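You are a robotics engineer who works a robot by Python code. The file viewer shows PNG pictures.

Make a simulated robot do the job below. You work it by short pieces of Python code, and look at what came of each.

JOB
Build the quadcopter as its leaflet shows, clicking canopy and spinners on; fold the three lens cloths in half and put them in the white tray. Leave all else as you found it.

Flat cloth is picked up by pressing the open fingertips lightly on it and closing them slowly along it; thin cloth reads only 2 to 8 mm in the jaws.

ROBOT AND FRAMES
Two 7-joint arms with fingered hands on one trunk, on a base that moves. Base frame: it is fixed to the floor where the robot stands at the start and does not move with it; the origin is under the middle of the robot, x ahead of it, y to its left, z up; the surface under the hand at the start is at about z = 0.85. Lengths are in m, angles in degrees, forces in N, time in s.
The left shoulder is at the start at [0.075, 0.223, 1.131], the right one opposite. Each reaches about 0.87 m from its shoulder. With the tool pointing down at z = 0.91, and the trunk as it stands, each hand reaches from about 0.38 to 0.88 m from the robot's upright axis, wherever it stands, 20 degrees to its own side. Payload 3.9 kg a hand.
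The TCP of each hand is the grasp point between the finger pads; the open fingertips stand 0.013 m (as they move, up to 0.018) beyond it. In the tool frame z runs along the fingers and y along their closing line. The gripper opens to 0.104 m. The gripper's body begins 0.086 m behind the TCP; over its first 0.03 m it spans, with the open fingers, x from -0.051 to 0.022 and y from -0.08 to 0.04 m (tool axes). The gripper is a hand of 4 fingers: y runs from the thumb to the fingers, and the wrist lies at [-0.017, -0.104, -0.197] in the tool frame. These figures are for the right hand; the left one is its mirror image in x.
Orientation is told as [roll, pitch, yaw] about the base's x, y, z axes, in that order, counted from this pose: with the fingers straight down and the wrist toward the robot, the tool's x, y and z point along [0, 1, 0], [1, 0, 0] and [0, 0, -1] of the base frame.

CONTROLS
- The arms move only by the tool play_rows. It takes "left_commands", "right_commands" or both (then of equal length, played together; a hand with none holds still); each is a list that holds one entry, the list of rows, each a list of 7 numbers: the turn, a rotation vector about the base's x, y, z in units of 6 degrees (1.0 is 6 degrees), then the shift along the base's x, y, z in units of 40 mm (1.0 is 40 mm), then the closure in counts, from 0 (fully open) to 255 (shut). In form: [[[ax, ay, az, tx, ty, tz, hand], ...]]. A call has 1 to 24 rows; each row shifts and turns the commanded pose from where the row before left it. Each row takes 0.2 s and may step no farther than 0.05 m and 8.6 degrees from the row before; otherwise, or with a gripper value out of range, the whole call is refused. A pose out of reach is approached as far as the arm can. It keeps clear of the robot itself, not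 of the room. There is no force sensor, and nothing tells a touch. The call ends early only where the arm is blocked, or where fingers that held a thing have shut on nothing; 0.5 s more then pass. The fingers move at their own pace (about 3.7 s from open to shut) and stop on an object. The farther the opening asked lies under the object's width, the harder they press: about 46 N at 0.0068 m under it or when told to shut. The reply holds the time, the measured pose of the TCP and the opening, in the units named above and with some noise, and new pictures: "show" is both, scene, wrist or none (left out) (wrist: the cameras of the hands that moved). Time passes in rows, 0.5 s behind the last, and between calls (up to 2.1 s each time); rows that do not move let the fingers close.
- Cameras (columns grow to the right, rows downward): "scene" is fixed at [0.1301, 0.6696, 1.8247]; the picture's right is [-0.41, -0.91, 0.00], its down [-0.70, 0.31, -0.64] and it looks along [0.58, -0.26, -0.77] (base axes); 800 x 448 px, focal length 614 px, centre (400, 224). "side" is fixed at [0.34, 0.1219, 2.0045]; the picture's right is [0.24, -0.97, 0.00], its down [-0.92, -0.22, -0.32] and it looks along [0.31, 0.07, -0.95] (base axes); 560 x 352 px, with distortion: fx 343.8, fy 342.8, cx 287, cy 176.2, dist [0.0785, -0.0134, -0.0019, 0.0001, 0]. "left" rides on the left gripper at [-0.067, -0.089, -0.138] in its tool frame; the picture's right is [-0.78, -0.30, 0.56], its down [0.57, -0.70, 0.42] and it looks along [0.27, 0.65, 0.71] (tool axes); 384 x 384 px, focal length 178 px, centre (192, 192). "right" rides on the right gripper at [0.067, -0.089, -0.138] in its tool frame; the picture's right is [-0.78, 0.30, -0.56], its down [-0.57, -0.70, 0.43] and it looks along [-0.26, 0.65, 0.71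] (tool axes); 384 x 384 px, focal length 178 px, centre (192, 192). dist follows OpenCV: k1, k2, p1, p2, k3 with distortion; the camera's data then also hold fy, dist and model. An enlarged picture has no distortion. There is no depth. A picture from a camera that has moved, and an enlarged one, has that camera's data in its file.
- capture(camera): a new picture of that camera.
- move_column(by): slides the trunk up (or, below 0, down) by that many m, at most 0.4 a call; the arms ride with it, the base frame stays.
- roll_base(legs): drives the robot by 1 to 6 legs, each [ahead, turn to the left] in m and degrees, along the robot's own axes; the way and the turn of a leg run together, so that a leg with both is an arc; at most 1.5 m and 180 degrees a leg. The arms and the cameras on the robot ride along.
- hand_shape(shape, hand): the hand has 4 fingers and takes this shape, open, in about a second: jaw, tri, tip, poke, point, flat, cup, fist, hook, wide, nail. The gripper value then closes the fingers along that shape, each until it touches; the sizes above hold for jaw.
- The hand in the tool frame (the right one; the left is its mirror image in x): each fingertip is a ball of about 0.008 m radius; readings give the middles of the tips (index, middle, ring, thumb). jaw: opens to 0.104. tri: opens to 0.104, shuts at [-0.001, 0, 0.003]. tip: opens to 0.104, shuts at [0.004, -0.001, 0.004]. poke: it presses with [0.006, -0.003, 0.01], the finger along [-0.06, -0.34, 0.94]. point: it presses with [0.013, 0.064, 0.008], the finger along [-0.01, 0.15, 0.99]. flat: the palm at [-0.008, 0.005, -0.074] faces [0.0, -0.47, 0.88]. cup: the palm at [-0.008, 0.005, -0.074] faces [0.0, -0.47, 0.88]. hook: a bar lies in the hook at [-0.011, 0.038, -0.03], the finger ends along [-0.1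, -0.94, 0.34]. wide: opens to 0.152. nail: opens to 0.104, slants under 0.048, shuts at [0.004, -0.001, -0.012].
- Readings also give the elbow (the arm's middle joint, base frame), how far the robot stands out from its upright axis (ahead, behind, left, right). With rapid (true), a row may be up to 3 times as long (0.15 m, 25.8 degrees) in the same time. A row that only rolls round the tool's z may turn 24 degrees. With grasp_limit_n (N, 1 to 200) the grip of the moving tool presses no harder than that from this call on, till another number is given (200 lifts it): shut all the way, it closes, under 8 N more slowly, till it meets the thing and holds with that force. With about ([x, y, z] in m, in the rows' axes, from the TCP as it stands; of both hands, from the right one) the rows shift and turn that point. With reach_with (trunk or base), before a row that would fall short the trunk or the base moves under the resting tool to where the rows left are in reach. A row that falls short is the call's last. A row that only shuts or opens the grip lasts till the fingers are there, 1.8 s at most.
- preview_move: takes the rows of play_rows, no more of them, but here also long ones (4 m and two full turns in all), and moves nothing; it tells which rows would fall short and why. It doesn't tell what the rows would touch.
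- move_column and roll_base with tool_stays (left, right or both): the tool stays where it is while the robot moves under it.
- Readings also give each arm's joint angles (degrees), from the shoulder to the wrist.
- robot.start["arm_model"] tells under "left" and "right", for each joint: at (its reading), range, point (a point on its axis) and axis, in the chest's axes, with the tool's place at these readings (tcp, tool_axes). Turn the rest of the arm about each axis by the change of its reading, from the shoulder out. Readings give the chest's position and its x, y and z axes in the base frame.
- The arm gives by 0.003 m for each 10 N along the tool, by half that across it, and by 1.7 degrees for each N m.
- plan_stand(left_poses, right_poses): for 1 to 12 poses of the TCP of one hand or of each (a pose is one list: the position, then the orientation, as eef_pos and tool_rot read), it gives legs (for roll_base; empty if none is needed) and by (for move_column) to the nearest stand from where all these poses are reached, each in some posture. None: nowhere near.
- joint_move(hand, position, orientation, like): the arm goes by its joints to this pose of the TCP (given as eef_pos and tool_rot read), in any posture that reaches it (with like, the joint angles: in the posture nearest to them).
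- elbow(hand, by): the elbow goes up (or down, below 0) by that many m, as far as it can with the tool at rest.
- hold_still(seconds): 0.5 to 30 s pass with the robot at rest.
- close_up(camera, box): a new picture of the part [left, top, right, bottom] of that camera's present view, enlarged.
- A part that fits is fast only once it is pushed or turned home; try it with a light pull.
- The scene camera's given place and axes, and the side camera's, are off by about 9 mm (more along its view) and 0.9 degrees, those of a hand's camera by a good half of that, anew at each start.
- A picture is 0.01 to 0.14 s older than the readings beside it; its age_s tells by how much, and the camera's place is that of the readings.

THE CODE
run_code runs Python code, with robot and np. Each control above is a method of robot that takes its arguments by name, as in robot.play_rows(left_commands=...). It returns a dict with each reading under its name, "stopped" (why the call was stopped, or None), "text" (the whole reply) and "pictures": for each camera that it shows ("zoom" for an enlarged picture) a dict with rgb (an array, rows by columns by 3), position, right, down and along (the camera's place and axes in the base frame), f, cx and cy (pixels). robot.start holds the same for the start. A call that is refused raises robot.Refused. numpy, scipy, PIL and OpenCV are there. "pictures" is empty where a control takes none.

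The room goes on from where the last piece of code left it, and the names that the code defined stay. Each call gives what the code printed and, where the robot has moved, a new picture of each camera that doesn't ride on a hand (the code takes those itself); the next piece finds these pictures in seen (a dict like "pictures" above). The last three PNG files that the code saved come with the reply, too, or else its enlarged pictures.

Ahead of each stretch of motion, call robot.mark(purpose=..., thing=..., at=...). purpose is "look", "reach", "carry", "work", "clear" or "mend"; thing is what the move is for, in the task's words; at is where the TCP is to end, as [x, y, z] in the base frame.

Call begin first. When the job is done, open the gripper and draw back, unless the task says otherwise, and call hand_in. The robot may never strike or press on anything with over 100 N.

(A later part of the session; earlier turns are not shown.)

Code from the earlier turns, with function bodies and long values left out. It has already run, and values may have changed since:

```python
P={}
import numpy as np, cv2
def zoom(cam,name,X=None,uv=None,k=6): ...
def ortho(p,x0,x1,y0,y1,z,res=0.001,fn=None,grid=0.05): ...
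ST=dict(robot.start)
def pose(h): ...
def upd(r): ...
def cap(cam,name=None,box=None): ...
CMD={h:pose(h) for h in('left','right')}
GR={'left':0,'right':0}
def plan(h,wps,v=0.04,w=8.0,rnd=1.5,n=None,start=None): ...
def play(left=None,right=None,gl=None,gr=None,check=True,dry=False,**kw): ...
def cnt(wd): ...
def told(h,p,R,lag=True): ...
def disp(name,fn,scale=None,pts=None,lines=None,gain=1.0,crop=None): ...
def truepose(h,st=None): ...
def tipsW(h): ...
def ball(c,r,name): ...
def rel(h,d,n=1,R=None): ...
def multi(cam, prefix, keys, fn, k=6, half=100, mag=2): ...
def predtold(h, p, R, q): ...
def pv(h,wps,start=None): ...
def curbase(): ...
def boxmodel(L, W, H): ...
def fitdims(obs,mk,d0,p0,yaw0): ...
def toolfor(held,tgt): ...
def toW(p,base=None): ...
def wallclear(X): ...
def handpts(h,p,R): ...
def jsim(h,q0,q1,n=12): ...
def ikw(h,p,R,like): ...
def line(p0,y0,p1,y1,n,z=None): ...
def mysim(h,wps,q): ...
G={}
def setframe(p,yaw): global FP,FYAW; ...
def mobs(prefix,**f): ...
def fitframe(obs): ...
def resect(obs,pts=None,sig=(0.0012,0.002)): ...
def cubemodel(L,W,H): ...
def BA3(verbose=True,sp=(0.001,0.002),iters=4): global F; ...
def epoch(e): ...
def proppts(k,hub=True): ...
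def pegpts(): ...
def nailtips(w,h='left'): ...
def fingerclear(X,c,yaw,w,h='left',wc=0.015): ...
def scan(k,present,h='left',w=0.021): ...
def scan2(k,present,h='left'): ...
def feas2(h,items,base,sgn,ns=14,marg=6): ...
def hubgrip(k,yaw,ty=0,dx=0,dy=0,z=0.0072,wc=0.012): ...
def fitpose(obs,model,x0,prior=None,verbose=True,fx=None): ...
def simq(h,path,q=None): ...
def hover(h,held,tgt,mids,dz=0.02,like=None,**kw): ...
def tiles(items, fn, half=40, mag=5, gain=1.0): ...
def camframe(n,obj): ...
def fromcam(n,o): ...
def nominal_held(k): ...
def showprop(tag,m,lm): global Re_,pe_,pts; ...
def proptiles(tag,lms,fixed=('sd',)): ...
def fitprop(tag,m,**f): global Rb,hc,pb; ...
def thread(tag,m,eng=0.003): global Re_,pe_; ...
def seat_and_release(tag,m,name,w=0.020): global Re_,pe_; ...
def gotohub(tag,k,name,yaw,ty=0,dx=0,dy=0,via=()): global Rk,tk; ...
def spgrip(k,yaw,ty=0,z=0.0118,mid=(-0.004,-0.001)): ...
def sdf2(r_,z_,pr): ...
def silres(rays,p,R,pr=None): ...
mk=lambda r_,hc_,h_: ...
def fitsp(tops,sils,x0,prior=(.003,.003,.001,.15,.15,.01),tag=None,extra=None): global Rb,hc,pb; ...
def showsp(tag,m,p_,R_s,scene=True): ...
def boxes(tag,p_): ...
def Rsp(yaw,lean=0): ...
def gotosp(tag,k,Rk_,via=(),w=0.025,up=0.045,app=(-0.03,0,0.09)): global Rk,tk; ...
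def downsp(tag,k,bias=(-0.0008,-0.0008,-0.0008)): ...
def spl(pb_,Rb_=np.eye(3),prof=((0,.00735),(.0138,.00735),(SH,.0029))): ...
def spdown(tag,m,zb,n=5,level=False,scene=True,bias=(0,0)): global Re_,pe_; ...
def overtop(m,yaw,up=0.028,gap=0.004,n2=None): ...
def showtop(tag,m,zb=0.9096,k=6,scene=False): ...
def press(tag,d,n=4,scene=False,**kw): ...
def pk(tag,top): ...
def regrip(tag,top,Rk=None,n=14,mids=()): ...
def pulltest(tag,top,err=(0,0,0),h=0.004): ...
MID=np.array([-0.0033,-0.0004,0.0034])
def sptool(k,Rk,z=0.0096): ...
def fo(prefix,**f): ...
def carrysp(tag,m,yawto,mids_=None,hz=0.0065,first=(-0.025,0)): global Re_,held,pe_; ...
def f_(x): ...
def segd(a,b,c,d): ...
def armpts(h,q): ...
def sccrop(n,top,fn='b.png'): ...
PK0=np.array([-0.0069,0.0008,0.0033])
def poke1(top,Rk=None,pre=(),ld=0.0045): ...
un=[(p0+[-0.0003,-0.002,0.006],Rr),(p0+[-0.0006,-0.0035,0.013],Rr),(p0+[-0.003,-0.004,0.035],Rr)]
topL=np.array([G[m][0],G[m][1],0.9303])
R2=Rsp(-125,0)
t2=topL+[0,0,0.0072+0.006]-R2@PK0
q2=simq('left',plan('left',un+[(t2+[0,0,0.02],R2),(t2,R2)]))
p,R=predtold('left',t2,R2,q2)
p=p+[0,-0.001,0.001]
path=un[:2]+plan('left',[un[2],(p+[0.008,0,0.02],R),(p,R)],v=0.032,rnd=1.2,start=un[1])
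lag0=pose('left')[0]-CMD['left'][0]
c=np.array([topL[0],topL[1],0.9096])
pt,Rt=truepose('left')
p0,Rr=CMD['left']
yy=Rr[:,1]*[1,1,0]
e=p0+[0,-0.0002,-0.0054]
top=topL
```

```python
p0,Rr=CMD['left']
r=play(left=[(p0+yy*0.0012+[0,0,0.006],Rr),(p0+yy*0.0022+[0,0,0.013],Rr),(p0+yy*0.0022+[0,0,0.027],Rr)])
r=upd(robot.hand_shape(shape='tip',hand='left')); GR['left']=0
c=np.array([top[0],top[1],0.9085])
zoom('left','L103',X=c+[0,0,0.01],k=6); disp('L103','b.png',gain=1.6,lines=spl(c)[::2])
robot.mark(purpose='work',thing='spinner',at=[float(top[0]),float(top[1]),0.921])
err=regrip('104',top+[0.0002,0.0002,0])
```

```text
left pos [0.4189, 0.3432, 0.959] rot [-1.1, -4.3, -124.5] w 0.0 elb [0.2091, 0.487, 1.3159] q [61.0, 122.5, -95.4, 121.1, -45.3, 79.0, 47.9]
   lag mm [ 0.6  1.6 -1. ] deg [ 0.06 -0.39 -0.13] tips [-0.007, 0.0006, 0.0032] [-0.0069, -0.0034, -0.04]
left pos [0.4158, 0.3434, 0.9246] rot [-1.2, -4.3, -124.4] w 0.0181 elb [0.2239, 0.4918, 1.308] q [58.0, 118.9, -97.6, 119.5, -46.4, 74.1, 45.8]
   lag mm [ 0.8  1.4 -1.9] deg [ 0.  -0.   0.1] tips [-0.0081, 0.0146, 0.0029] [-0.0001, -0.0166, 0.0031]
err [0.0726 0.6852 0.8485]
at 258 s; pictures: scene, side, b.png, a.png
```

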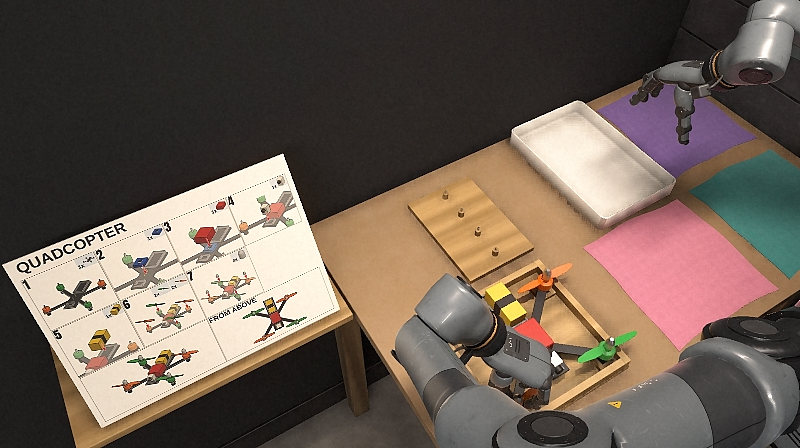

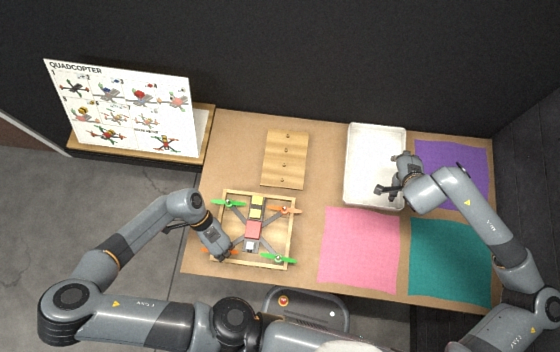

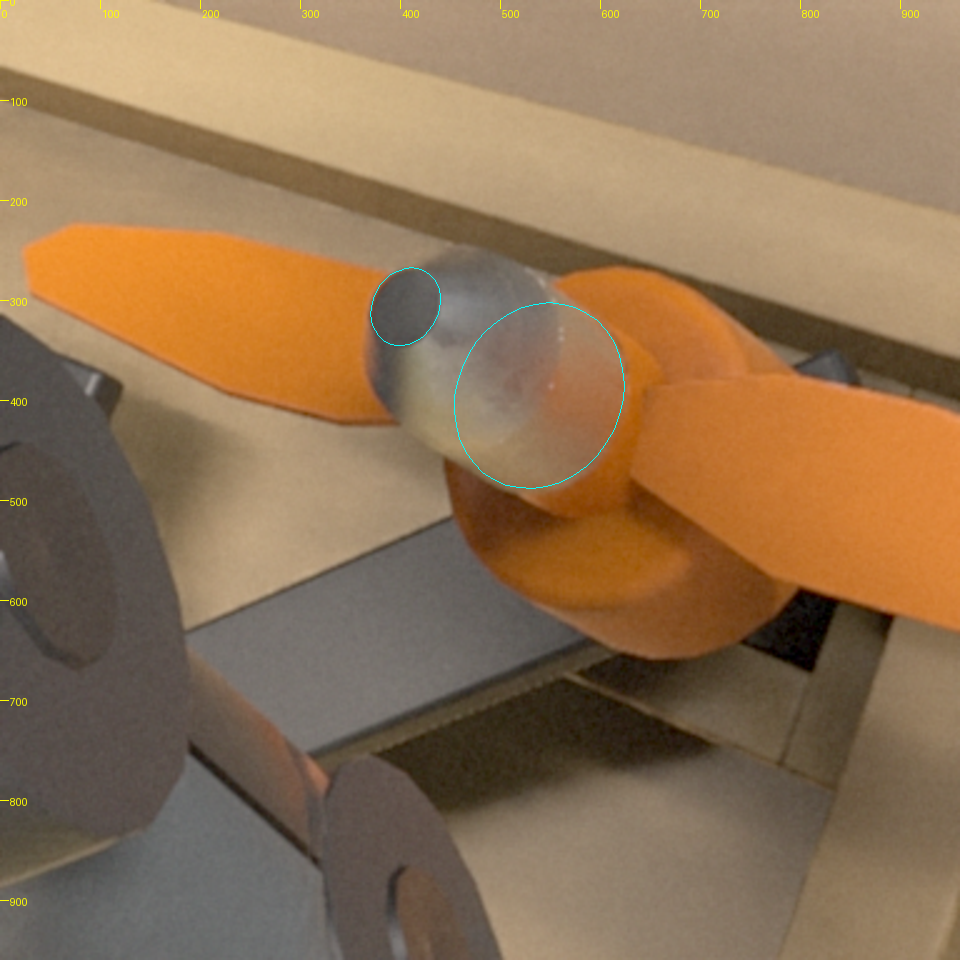

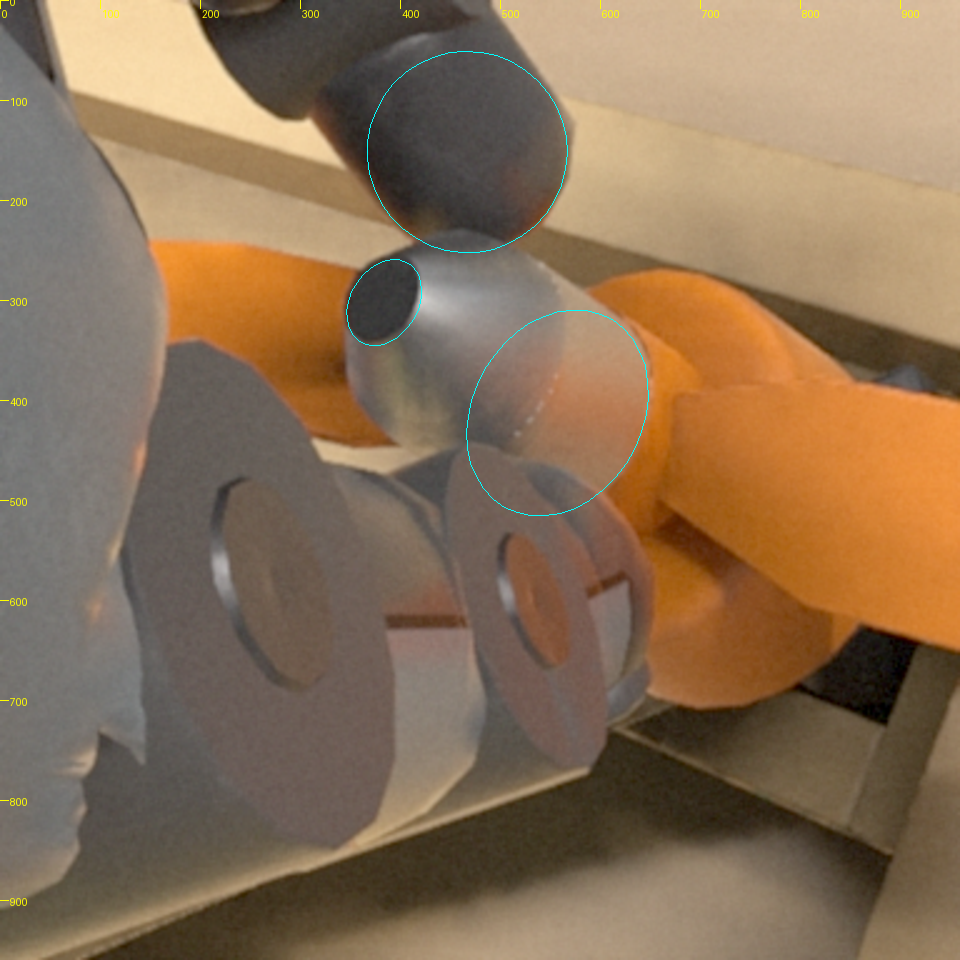

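```python
pulltest('105',top,err)
```

```text
left pos [0.416, 0.3444, 0.9249] rot [-1.2, -4.3, -124.4] w 0.0092 elb [0.2239, 0.4918, 1.308] q [58.0, 119.0, -97.6, 119.4, -46.4, 74.1, 45.7]
   lag mm [ 1.   1.9 -1.6] deg [ 0.  -0.   0.1] tips [-0.0077, 0.011, 0.0044] [0.0009, -0.014, 0.0031]
left pos [0.416, 0.3438, 0.9284] rot [-1.1, -4.3, -124.4] w 0.0089 elb [0.222, 0.4919, 1.309] q [58.1, 119.5, -97.3, 119.8, -46.3, 74.6, 45.9]
   lag mm [ 1.   1.3 -2.1] deg [-0.06 -0.08  0.11] tips [-0.0077, 0.011, 0.0044] [0.0009, -0.014, 0.0031]
at 261 s; pictures: scene, side, a.png, b.png
```

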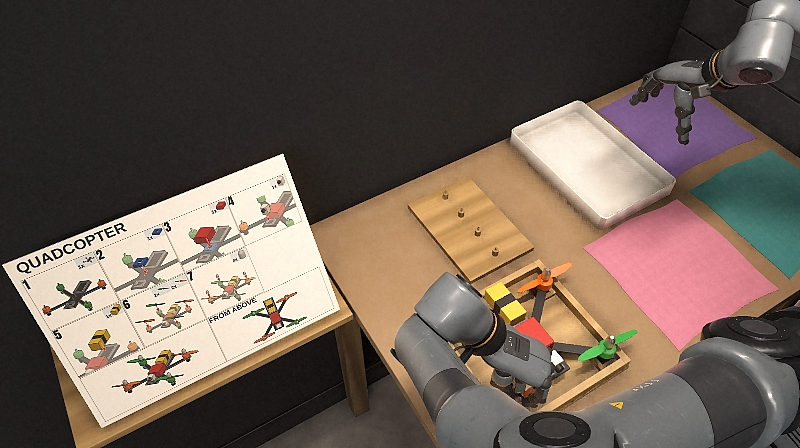

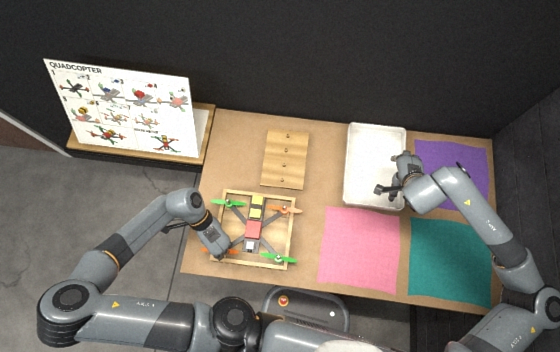

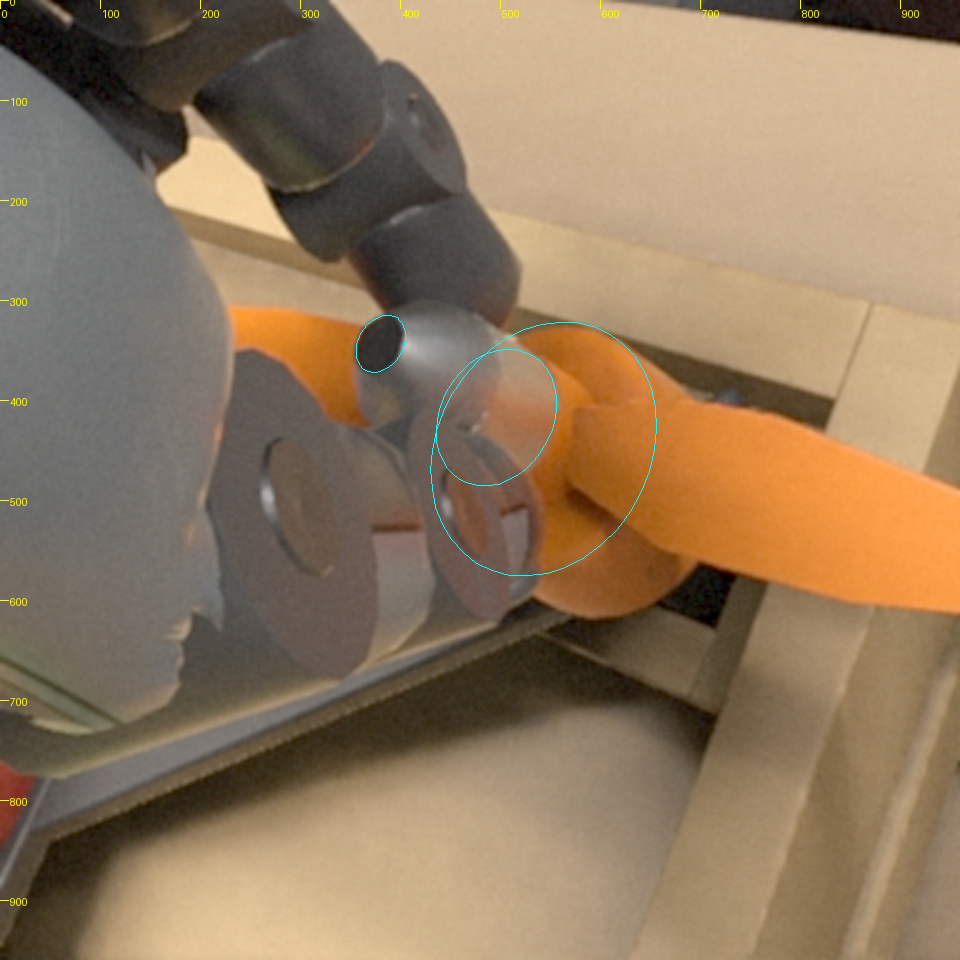

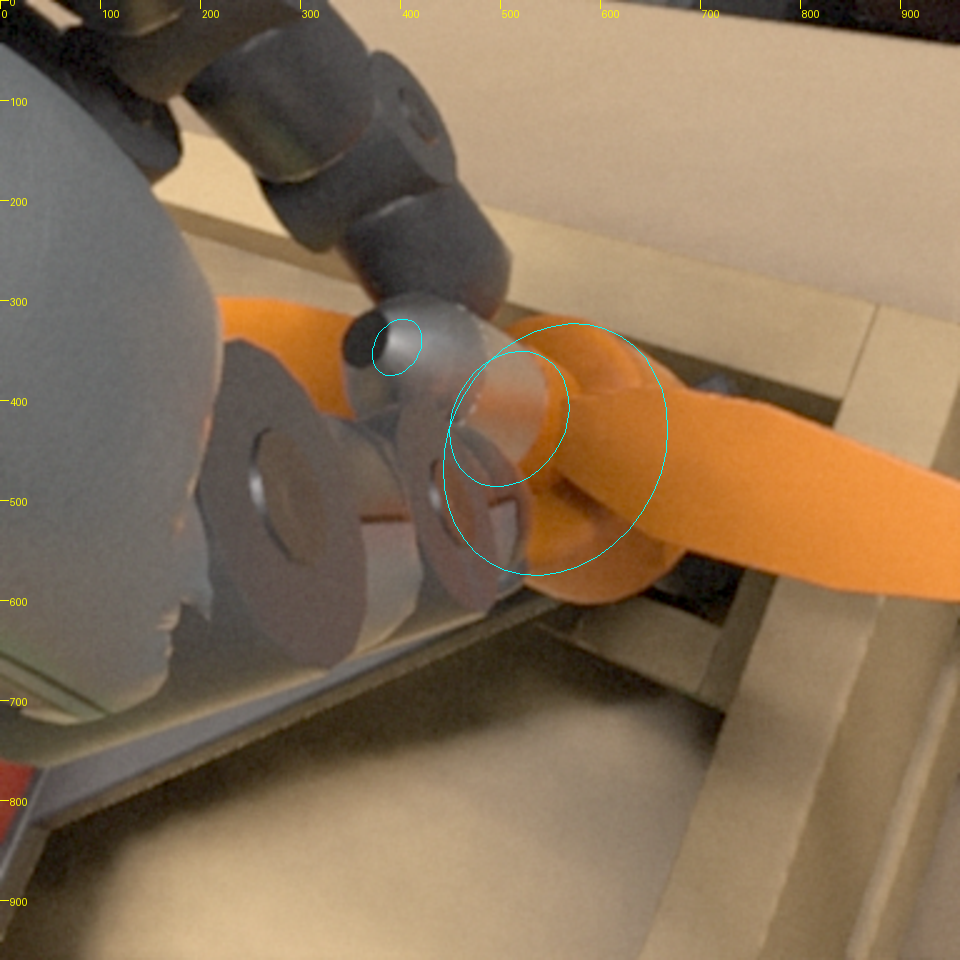

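```python
robot.mark(purpose='clear',thing='spinner',at=[0.417,0.347,0.955])
r=play(left=rel('left',[0,0,-0.0037],2)+rel('left',[0,0,-0.0037],1),gl=[255,255,cnt(0.022)])
m='mFL'; top=np.array([G[m][0],G[m][1]+0.0003,0.9303])
p0,Rr=CMD['left']; Rk=Rsp(-125,0); tk=np.array([top[0],top[1],0.9085+0.009])-Rk@MID
q2=simq('left',plan('left',[(p0+[0,0,0.04],Rr),(tk+[0,0,0.04],Rk),(tk,Rk)])); p,R=predtold('left',tk,Rk,q2)
robot.mark(purpose='reach',thing='spinner',at=[float(top[0]),float(top[1]),0.921])
r=play(left=plan('left',[(p0+[0,0,0.042],Rr),(p+[0,-0.0008,0.046],R),(p+[0,-0.0008,0.026],R)],v=0.028,rnd=0.9))
c=np.array([top[0],top[1],0.9085]); zoom('left','L106',X=c+[0,0,0.015],k=6); disp('L106','a.png',gain=1.6,lines=spl(c)[::2])
zoom('scene','sc106',X=top,k=6); P['sc106']['scale']=1.5; sccrop('sc106',top)
```

```text
left pos [0.416, 0.344, 0.9251] rot [-1.2, -4.3, -124.4] w 0.0208 elb [0.224, 0.4919, 1.308] q [57.9, 119.0, -97.4, 119.5, -46.4, 74.2, 45.7]
   lag mm [ 1.   1.5 -1.7] deg [ 0.  -0.   0.1] tips [-0.008, 0.0191, 0.0051] [-0.0005, -0.0203, 0.0037]
left pos [0.5692, 0.3656, 0.9492] rot [-1.1, -4.5, -124.6] w 0.0208 elb [0.3352, 0.494, 1.2581] q [65.6, 94.9, -91.5, 88.7, -41.8, 88.0, 50.1]
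   lag mm [-0.  2. -2.] deg [ 0.08 -0.23 -0.19] tips [-0.008, 0.0191, 0.0051] [-0.0005, -0.0203, 0.0037]
at 265 s; pictures: scene, side, a.png, b.png
```

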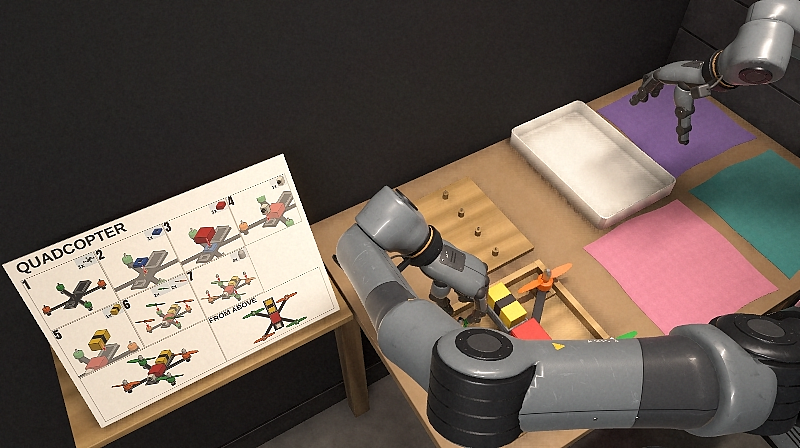

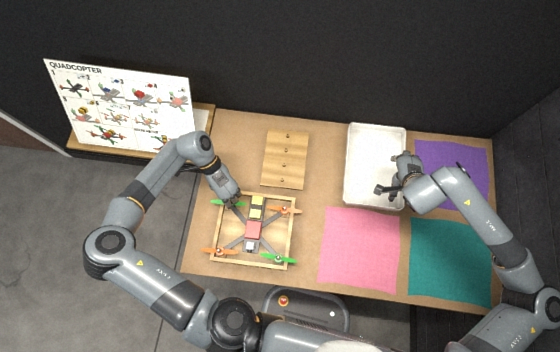

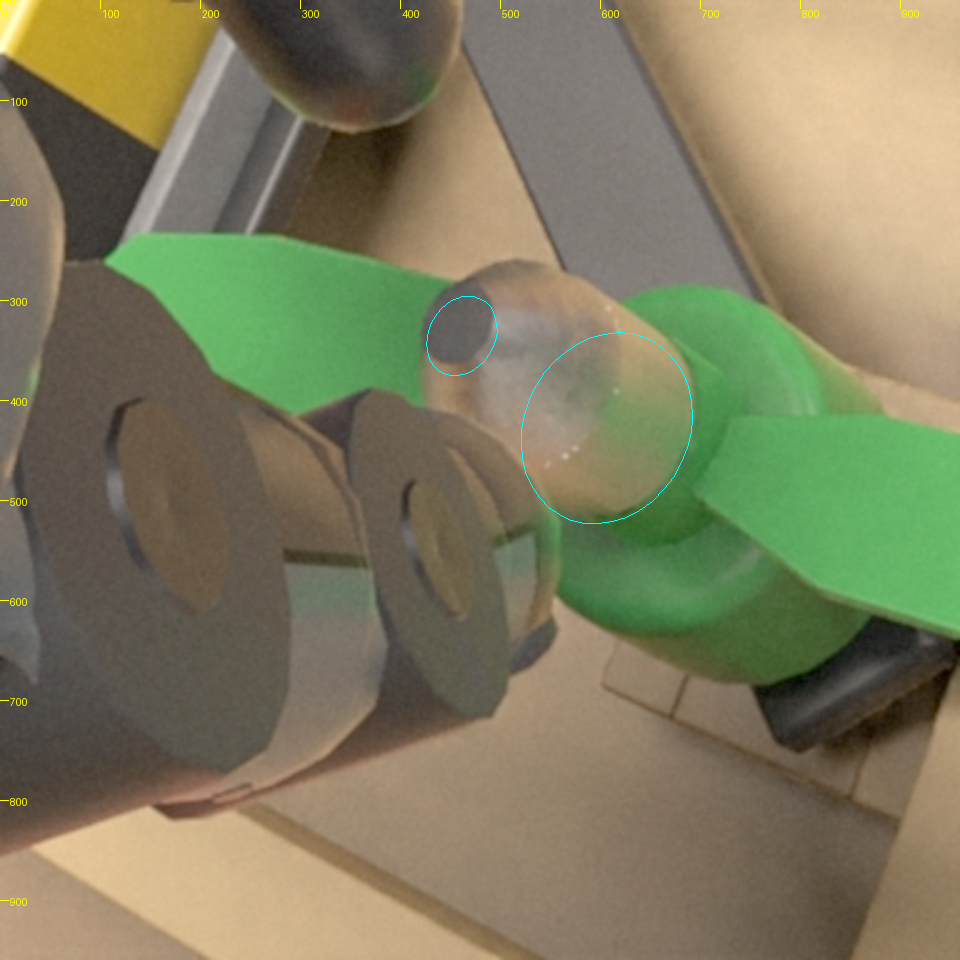

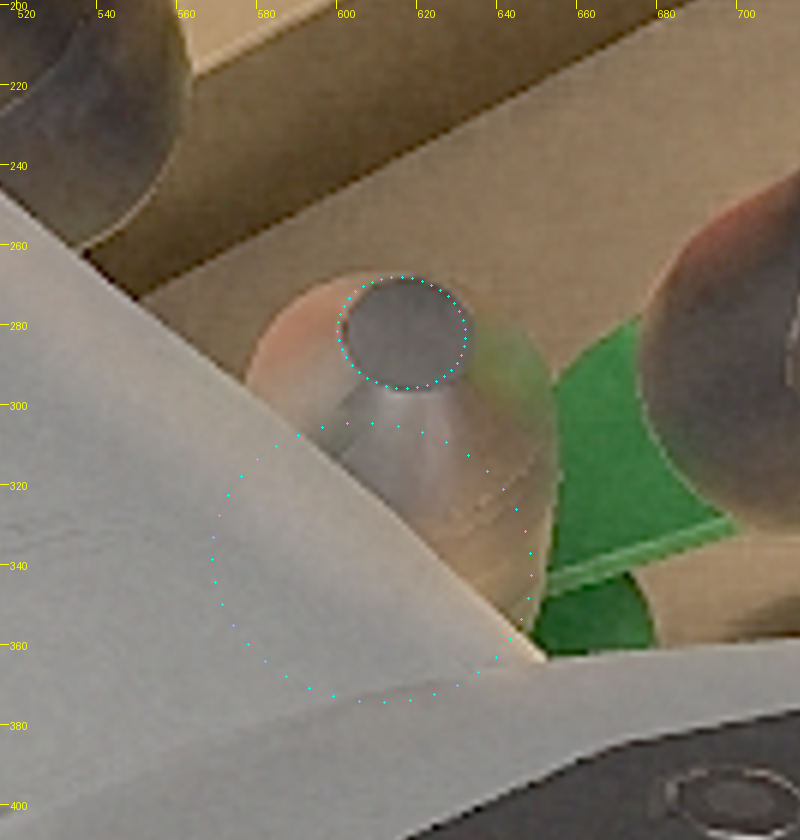

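```python
top=top+[-0.0002,-0.0003,0]
robot.mark(purpose='work',thing='spinner',at=[float(top[0]),float(top[1]),0.921])
Rk=truepose('left')[1]; tk=np.array([top[0],top[1],0.9085+0.009])-Rk@MID; p,R=told('left',tk,Rk)
r=play(left=plan('left',[(p+[-0.0005,0.0003,0],R)],n=3))
pt,Rt=truepose('left'); err=np.array([top[0],top[1],0.9085+0.009])-(pt+Rt@MID); print('err',err*1000); assert np.abs(err).max()<0.0018
pulltest('107',top,err)
```

```text
left pos [0.5704, 0.3647, 0.9247] rot [-1.0, -4.4, -124.5] w 0.0208 elb [0.3422, 0.4929, 1.2499] q [63.6, 93.0, -92.1, 87.4, -42.0, 85.6, 48.7]
   lag mm [ 1.2  2.4 -2.2] deg [ 0.03 -0.14  0.11] tips [-0.008, 0.0191, 0.0051] [-0.0005, -0.0203, 0.0037]
err [-0.564  -0.6211  0.2421]
left pos [0.57, 0.3635, 0.9243] rot [-1.0, -4.4, -124.5] w 0.01 elb [0.3411, 0.494, 1.25] q [63.5, 93.0, -92.1, 87.6, -42.0, 85.4, 48.8]
   lag mm [ 1.2  1.7 -2.6] deg [ 0.03 -0.14  0.11] tips [-0.0077, 0.0107, 0.0043] [0.001, -0.0137, 0.0024]
left pos [0.57, 0.3633, 0.9279] rot [-1.0, -4.4, -124.5] w 0.01 elb [0.3411, 0.494, 1.2511] q [63.7, 93.2, -91.8, 87.9, -42.0, 85.7, 49.0]
   lag mm [ 1.2  1.5 -3. ] deg [ 0.03 -0.14  0.11] tips [-0.0077, 0.0107, 0.0043] [0.001, -0.0137, 0.0024]
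at 268 s; pictures: scene, side, a.png, b.png
```

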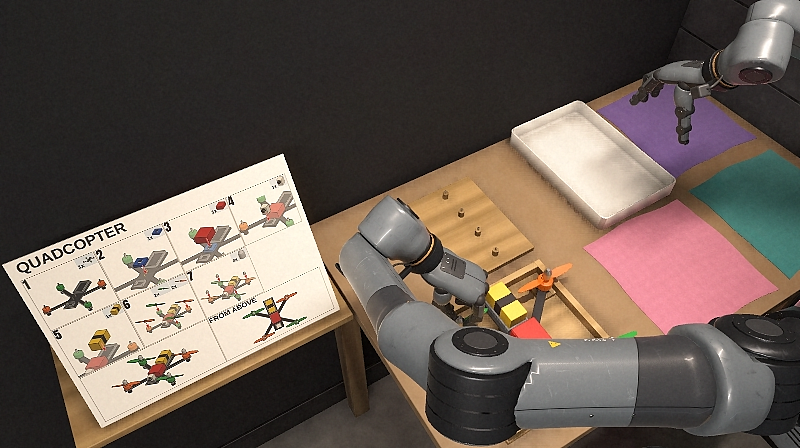

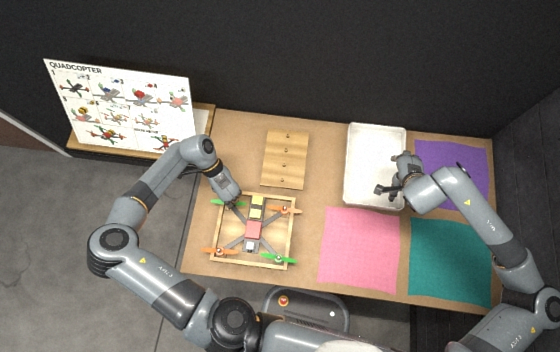

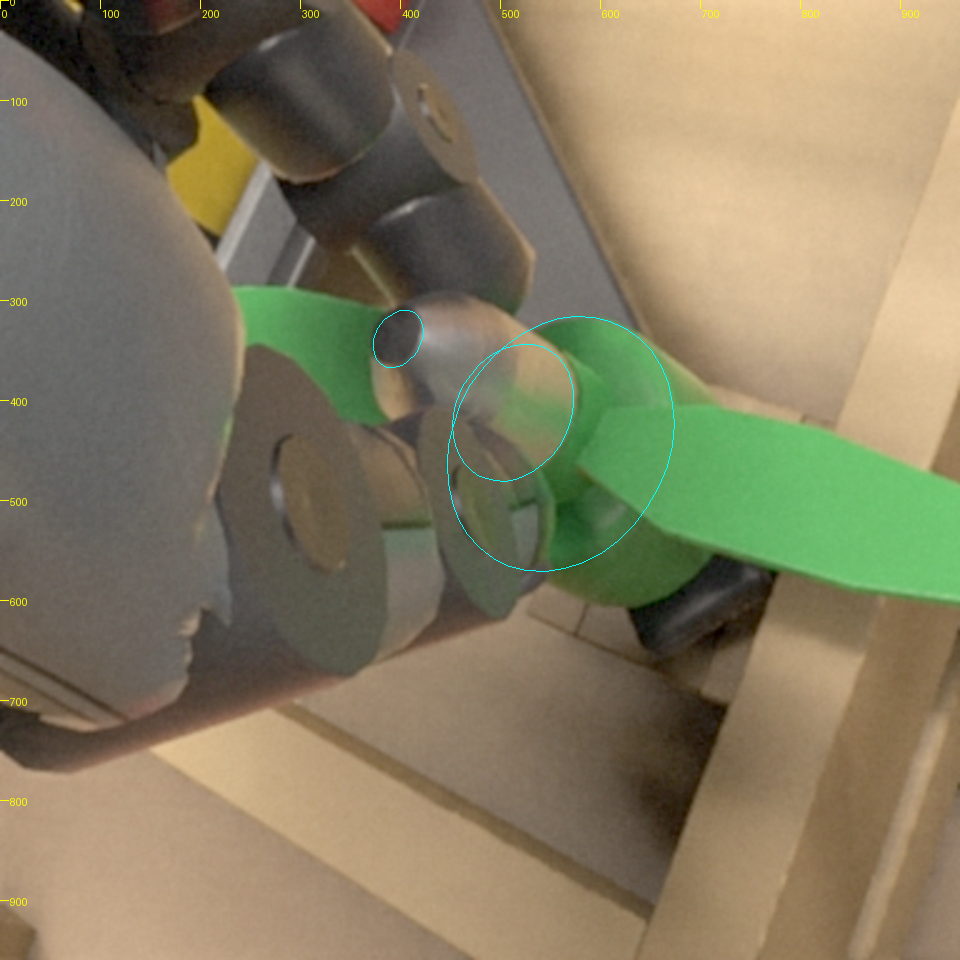

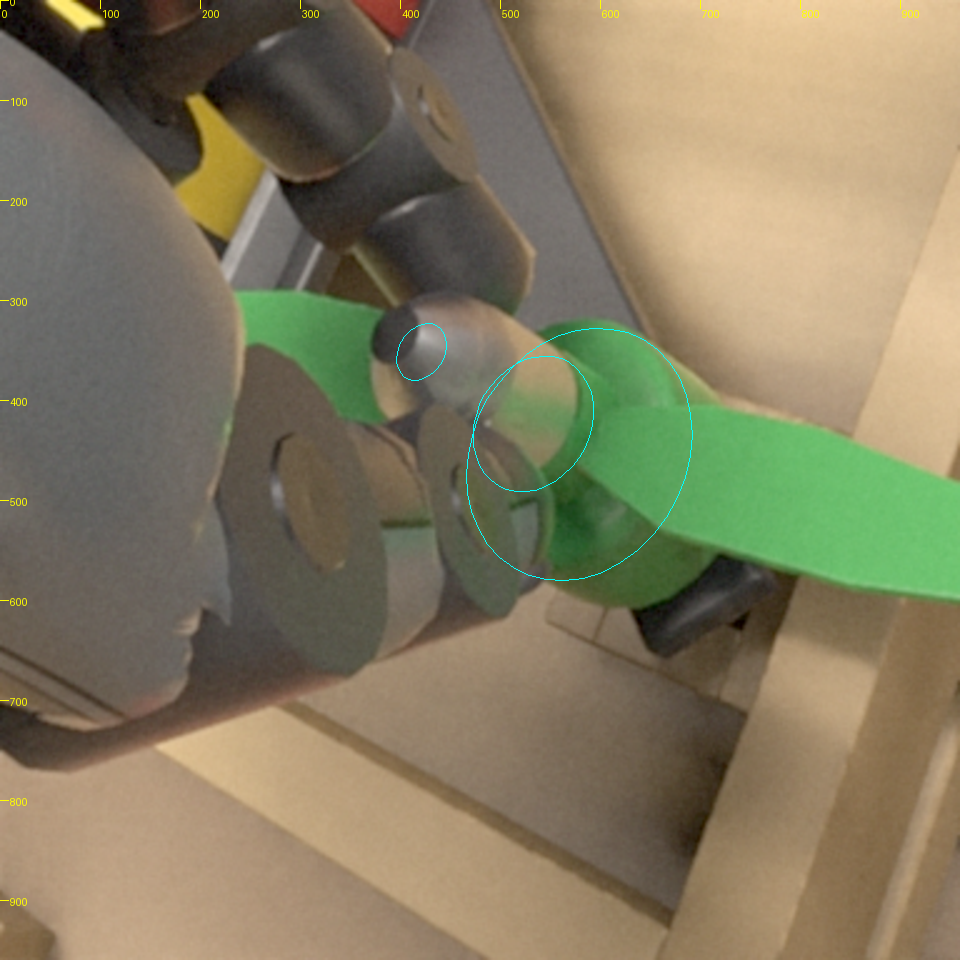

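```python
robot.mark(purpose='clear',thing='spinner',at=[0.572,0.365,0.925])
r=play(left=rel('left',[0,0,-0.0037],2)+rel('left',[0,0,-0.0037],1),gl=[255,255,cnt(0.024)])
cap('side','sdC1',[300,105,520,320]); disp('sdC1','a.png',scale=2)
cap('scene','scC1',[500,70,800,360]); disp('scC1','b.png',scale=1.5)
print(P['sdC1']['rgb'].shape,P['scC1']['rgb'].shape)
ortho('sdC1',0.33,1.05,-0.56,0.10,0.853,res=0.0007,fn='c.png')
print({k:v for k,v in ST.items() if k not in('pictures','text')})
```

```text
left pos [0.5698, 0.364, 0.9253] rot [-1.0, -4.4, -124.5] w 0.0232 elb [0.3412, 0.494, 1.2499] q [63.5, 93.1, -91.9, 87.7, -42.1, 85.5, 48.8]
   lag mm [ 1.   2.2 -1.9] deg [ 0.03 -0.14  0.11] tips [-0.0082, 0.0188, 0.0046] [-0.0004, -0.0212, 0.0029]
(350, 560, 3) (448, 800, 3)
{'stopped': None, 'clock': 270.1, 'left_eef_pos': [0.5698, 0.364, 0.9253], 'left_tool_rot': [-1.0, -4.4, -124.5], 'left_grip_width': 0.0232, 'left_shape': 'tip', 'left_fingertips': [[-0.0082, 0.0188, 0.0046], [0.0109, -0.0045, -0.0467], [0.0295, -0.0065, -0.0553], [-0.0004, -0.0212, 0.0029]], 'left_joint angles': [63.5, 93.1, -91.9, 87.7, -42.1, 85.5, 48.8], 'left_elbow': [0.3412, 0.494, 1.2499], 'right_eef_pos': [0.72, -0.106, 1.0631], 'right_tool_rot': [0.0, 0.1, 0.5], 'right_grip_width': 0.1037, 'right_shape': 'jaw', 'right_fingertips': [[0.0119, 0.0595, 0.0028], [-0.011, 0.0597, 0.004], [-0.0346, 0.0599, -0.0005], [-0.0005, -0.0591, 0.0011]], 'right_joint angles': [57.9, 56.7, -35.9, 109.3, -125.6, 90.3, -128.7], 'right_elbow': [0.462, -0.414, 1.1611], 'trunk travel left (down, up)': [-0.654, 0.286], 'robot x, y, heading': [0.1672, 0.0, -0.1], 'stands out': [0.64, 0.24, 0.57, 0.49], 'chest position': [0.1637, 0.0001, 1.2014], 'chest axes': [[1.0, -0.0013, -0.0002], [0.0013, 1.0, -0.0001], [0.0002, 0.0001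, 1.0]], 'arm_model': {'left': {'at': [12.47, 81.9, 13.56, 129.76, 75.65, -86.74, 40.7], 'range': [[-66.0, 170.0], [-23.0, 147.0], [-147.0, 147.0], [2.0, 144.0], [-164.0, 164.0], [-115.0, 115.0], [-172.0, 172.0]], 'point': [[0.0698, 0.1535, 0.0001], [0.0743, 0.2228, 0.0006], [0.0823, 0.3085, -0.0108], [0.1278, 0.5074, -0.0246], [0.2165, 0.4583, 0.0256], [0.396, 0.3537, 0.1453], [0.4291, 0.3534, 0.1014]], 'axis': [[0.0, -0.9553, -0.2956], [0.9764, -0.0638, 0.2065], [-0.0923, -0.9871, 0.1311], [0.419, -0.158, -0.8941], [-0.6353, 0.6525, -0.413], [-0.5246, -0.7571, -0.3893], [-0.6019, 0.0065, 0.7985]], 'slides': [False, False, False, False, False, False, False], 'tcp': [0.5004, 0.3355, -0.0512], 'tool_axes': [[0.0051, 1.0, -0.0043], [1.0, -0.0051, 0.0002], [0.0001, -0.0043, -1.0]]}, 'right': {'at': [58.24, 56.96, -36.23, 109.3, -125.27, 90.22, -128.51], 'range': [[-66.0, 170.0], [-23.0, 147.0], [-147.0, 147.0], [2.0, 144.0], [-164.0, 164.0], [-115.0, 115.0], [-172.0, 172.0]], 'point': [[0.0698, -0.1536, 0.0001], [0.0873, -0.2203, 0.0094], [0.144, -0.2836, -0.0078], [0.2985, -0.4143, -0.0379], [0.3774, -0.3434, 0.001], [0.4517, -0.123, 0.0596], [0.4848, -0.1227, 0.0156]], 'axis': [[0.0, -0.9554, 0.2955], [-0.5263, -0.2512, -0.8124], [0.6535, -0.7307, -0.1974], [-0.1278, -0.3636, 0.9228], [0.4881, 0.7869, 0.3776], [-0.6312, 0.6171, -0.47], [0.6009, 0.0059, -0.7993]], 'slides': [False, False, False, False, False, False, False], 'tcp': [0.5558, -0.1052, -0.137], 'tool_axes': [[-0.0093, 1.0, 0.0004], [1.0, 0.0093, -0.0011], [-0.0011, 0.0004, -1.0]]}}, "left joints allow a turn about the tool's z of": [230.0, -100.0]}
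at 270 s; pictures: scene, side, a.png, b.png, c.png
```

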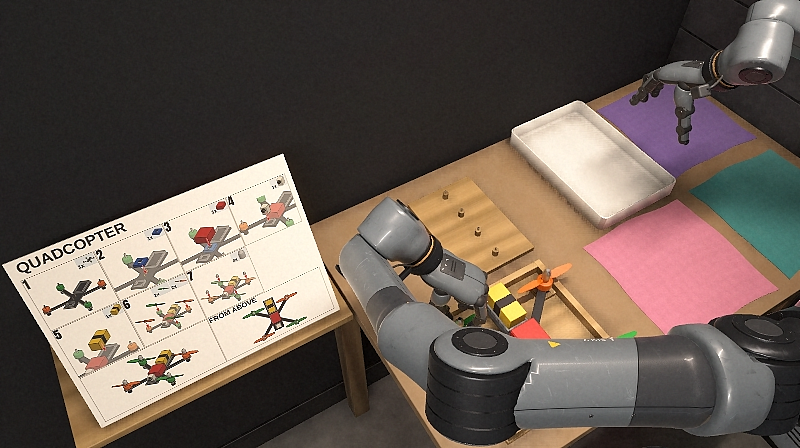

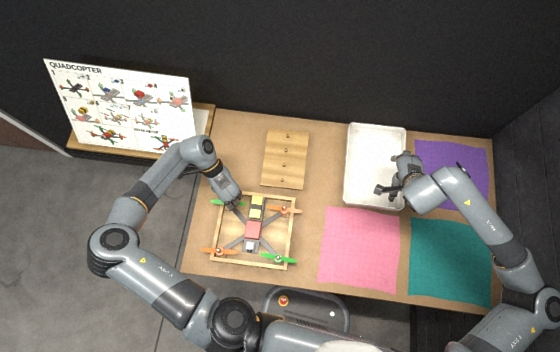

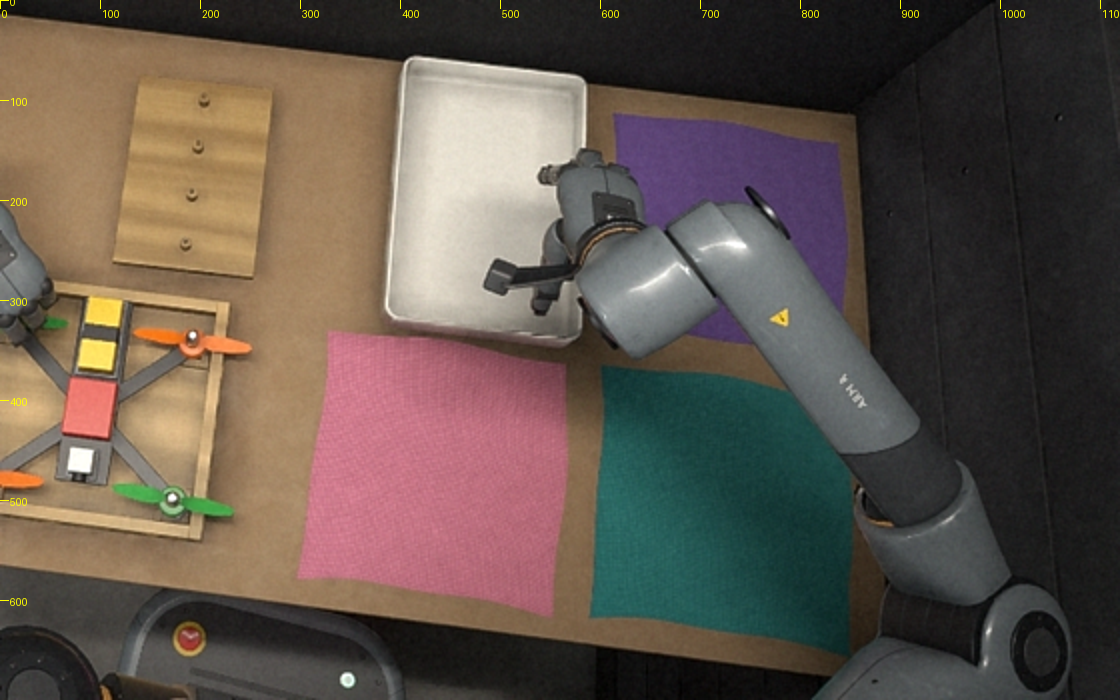

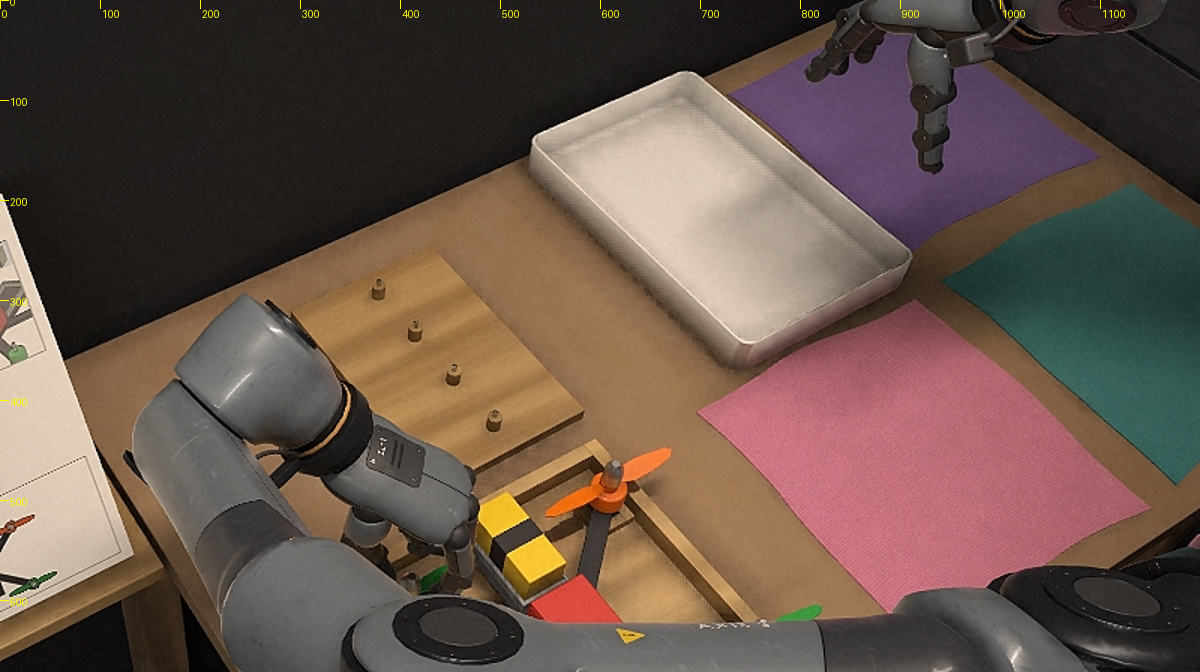

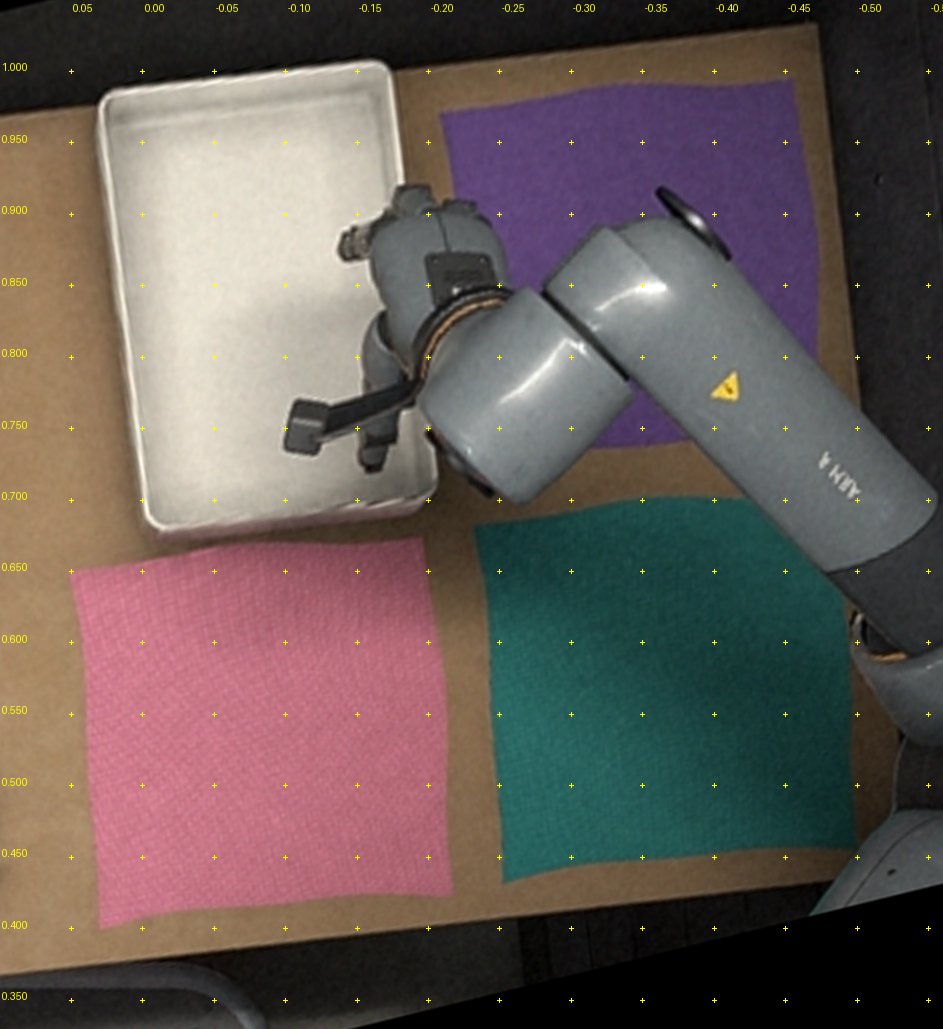

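```python
cap('side','sdT',[335,115,440,220]); disp('sdT','a.png',scale=2)
cap('scene','scT',[500,90,690,240]); disp('scT','b.png',scale=1.5)
cap('side','sdP',[312,200,412,300]); disp('sdP','c.png',scale=2)
```

```text
at 270 s; pictures: a.png, b.png, c.png
```

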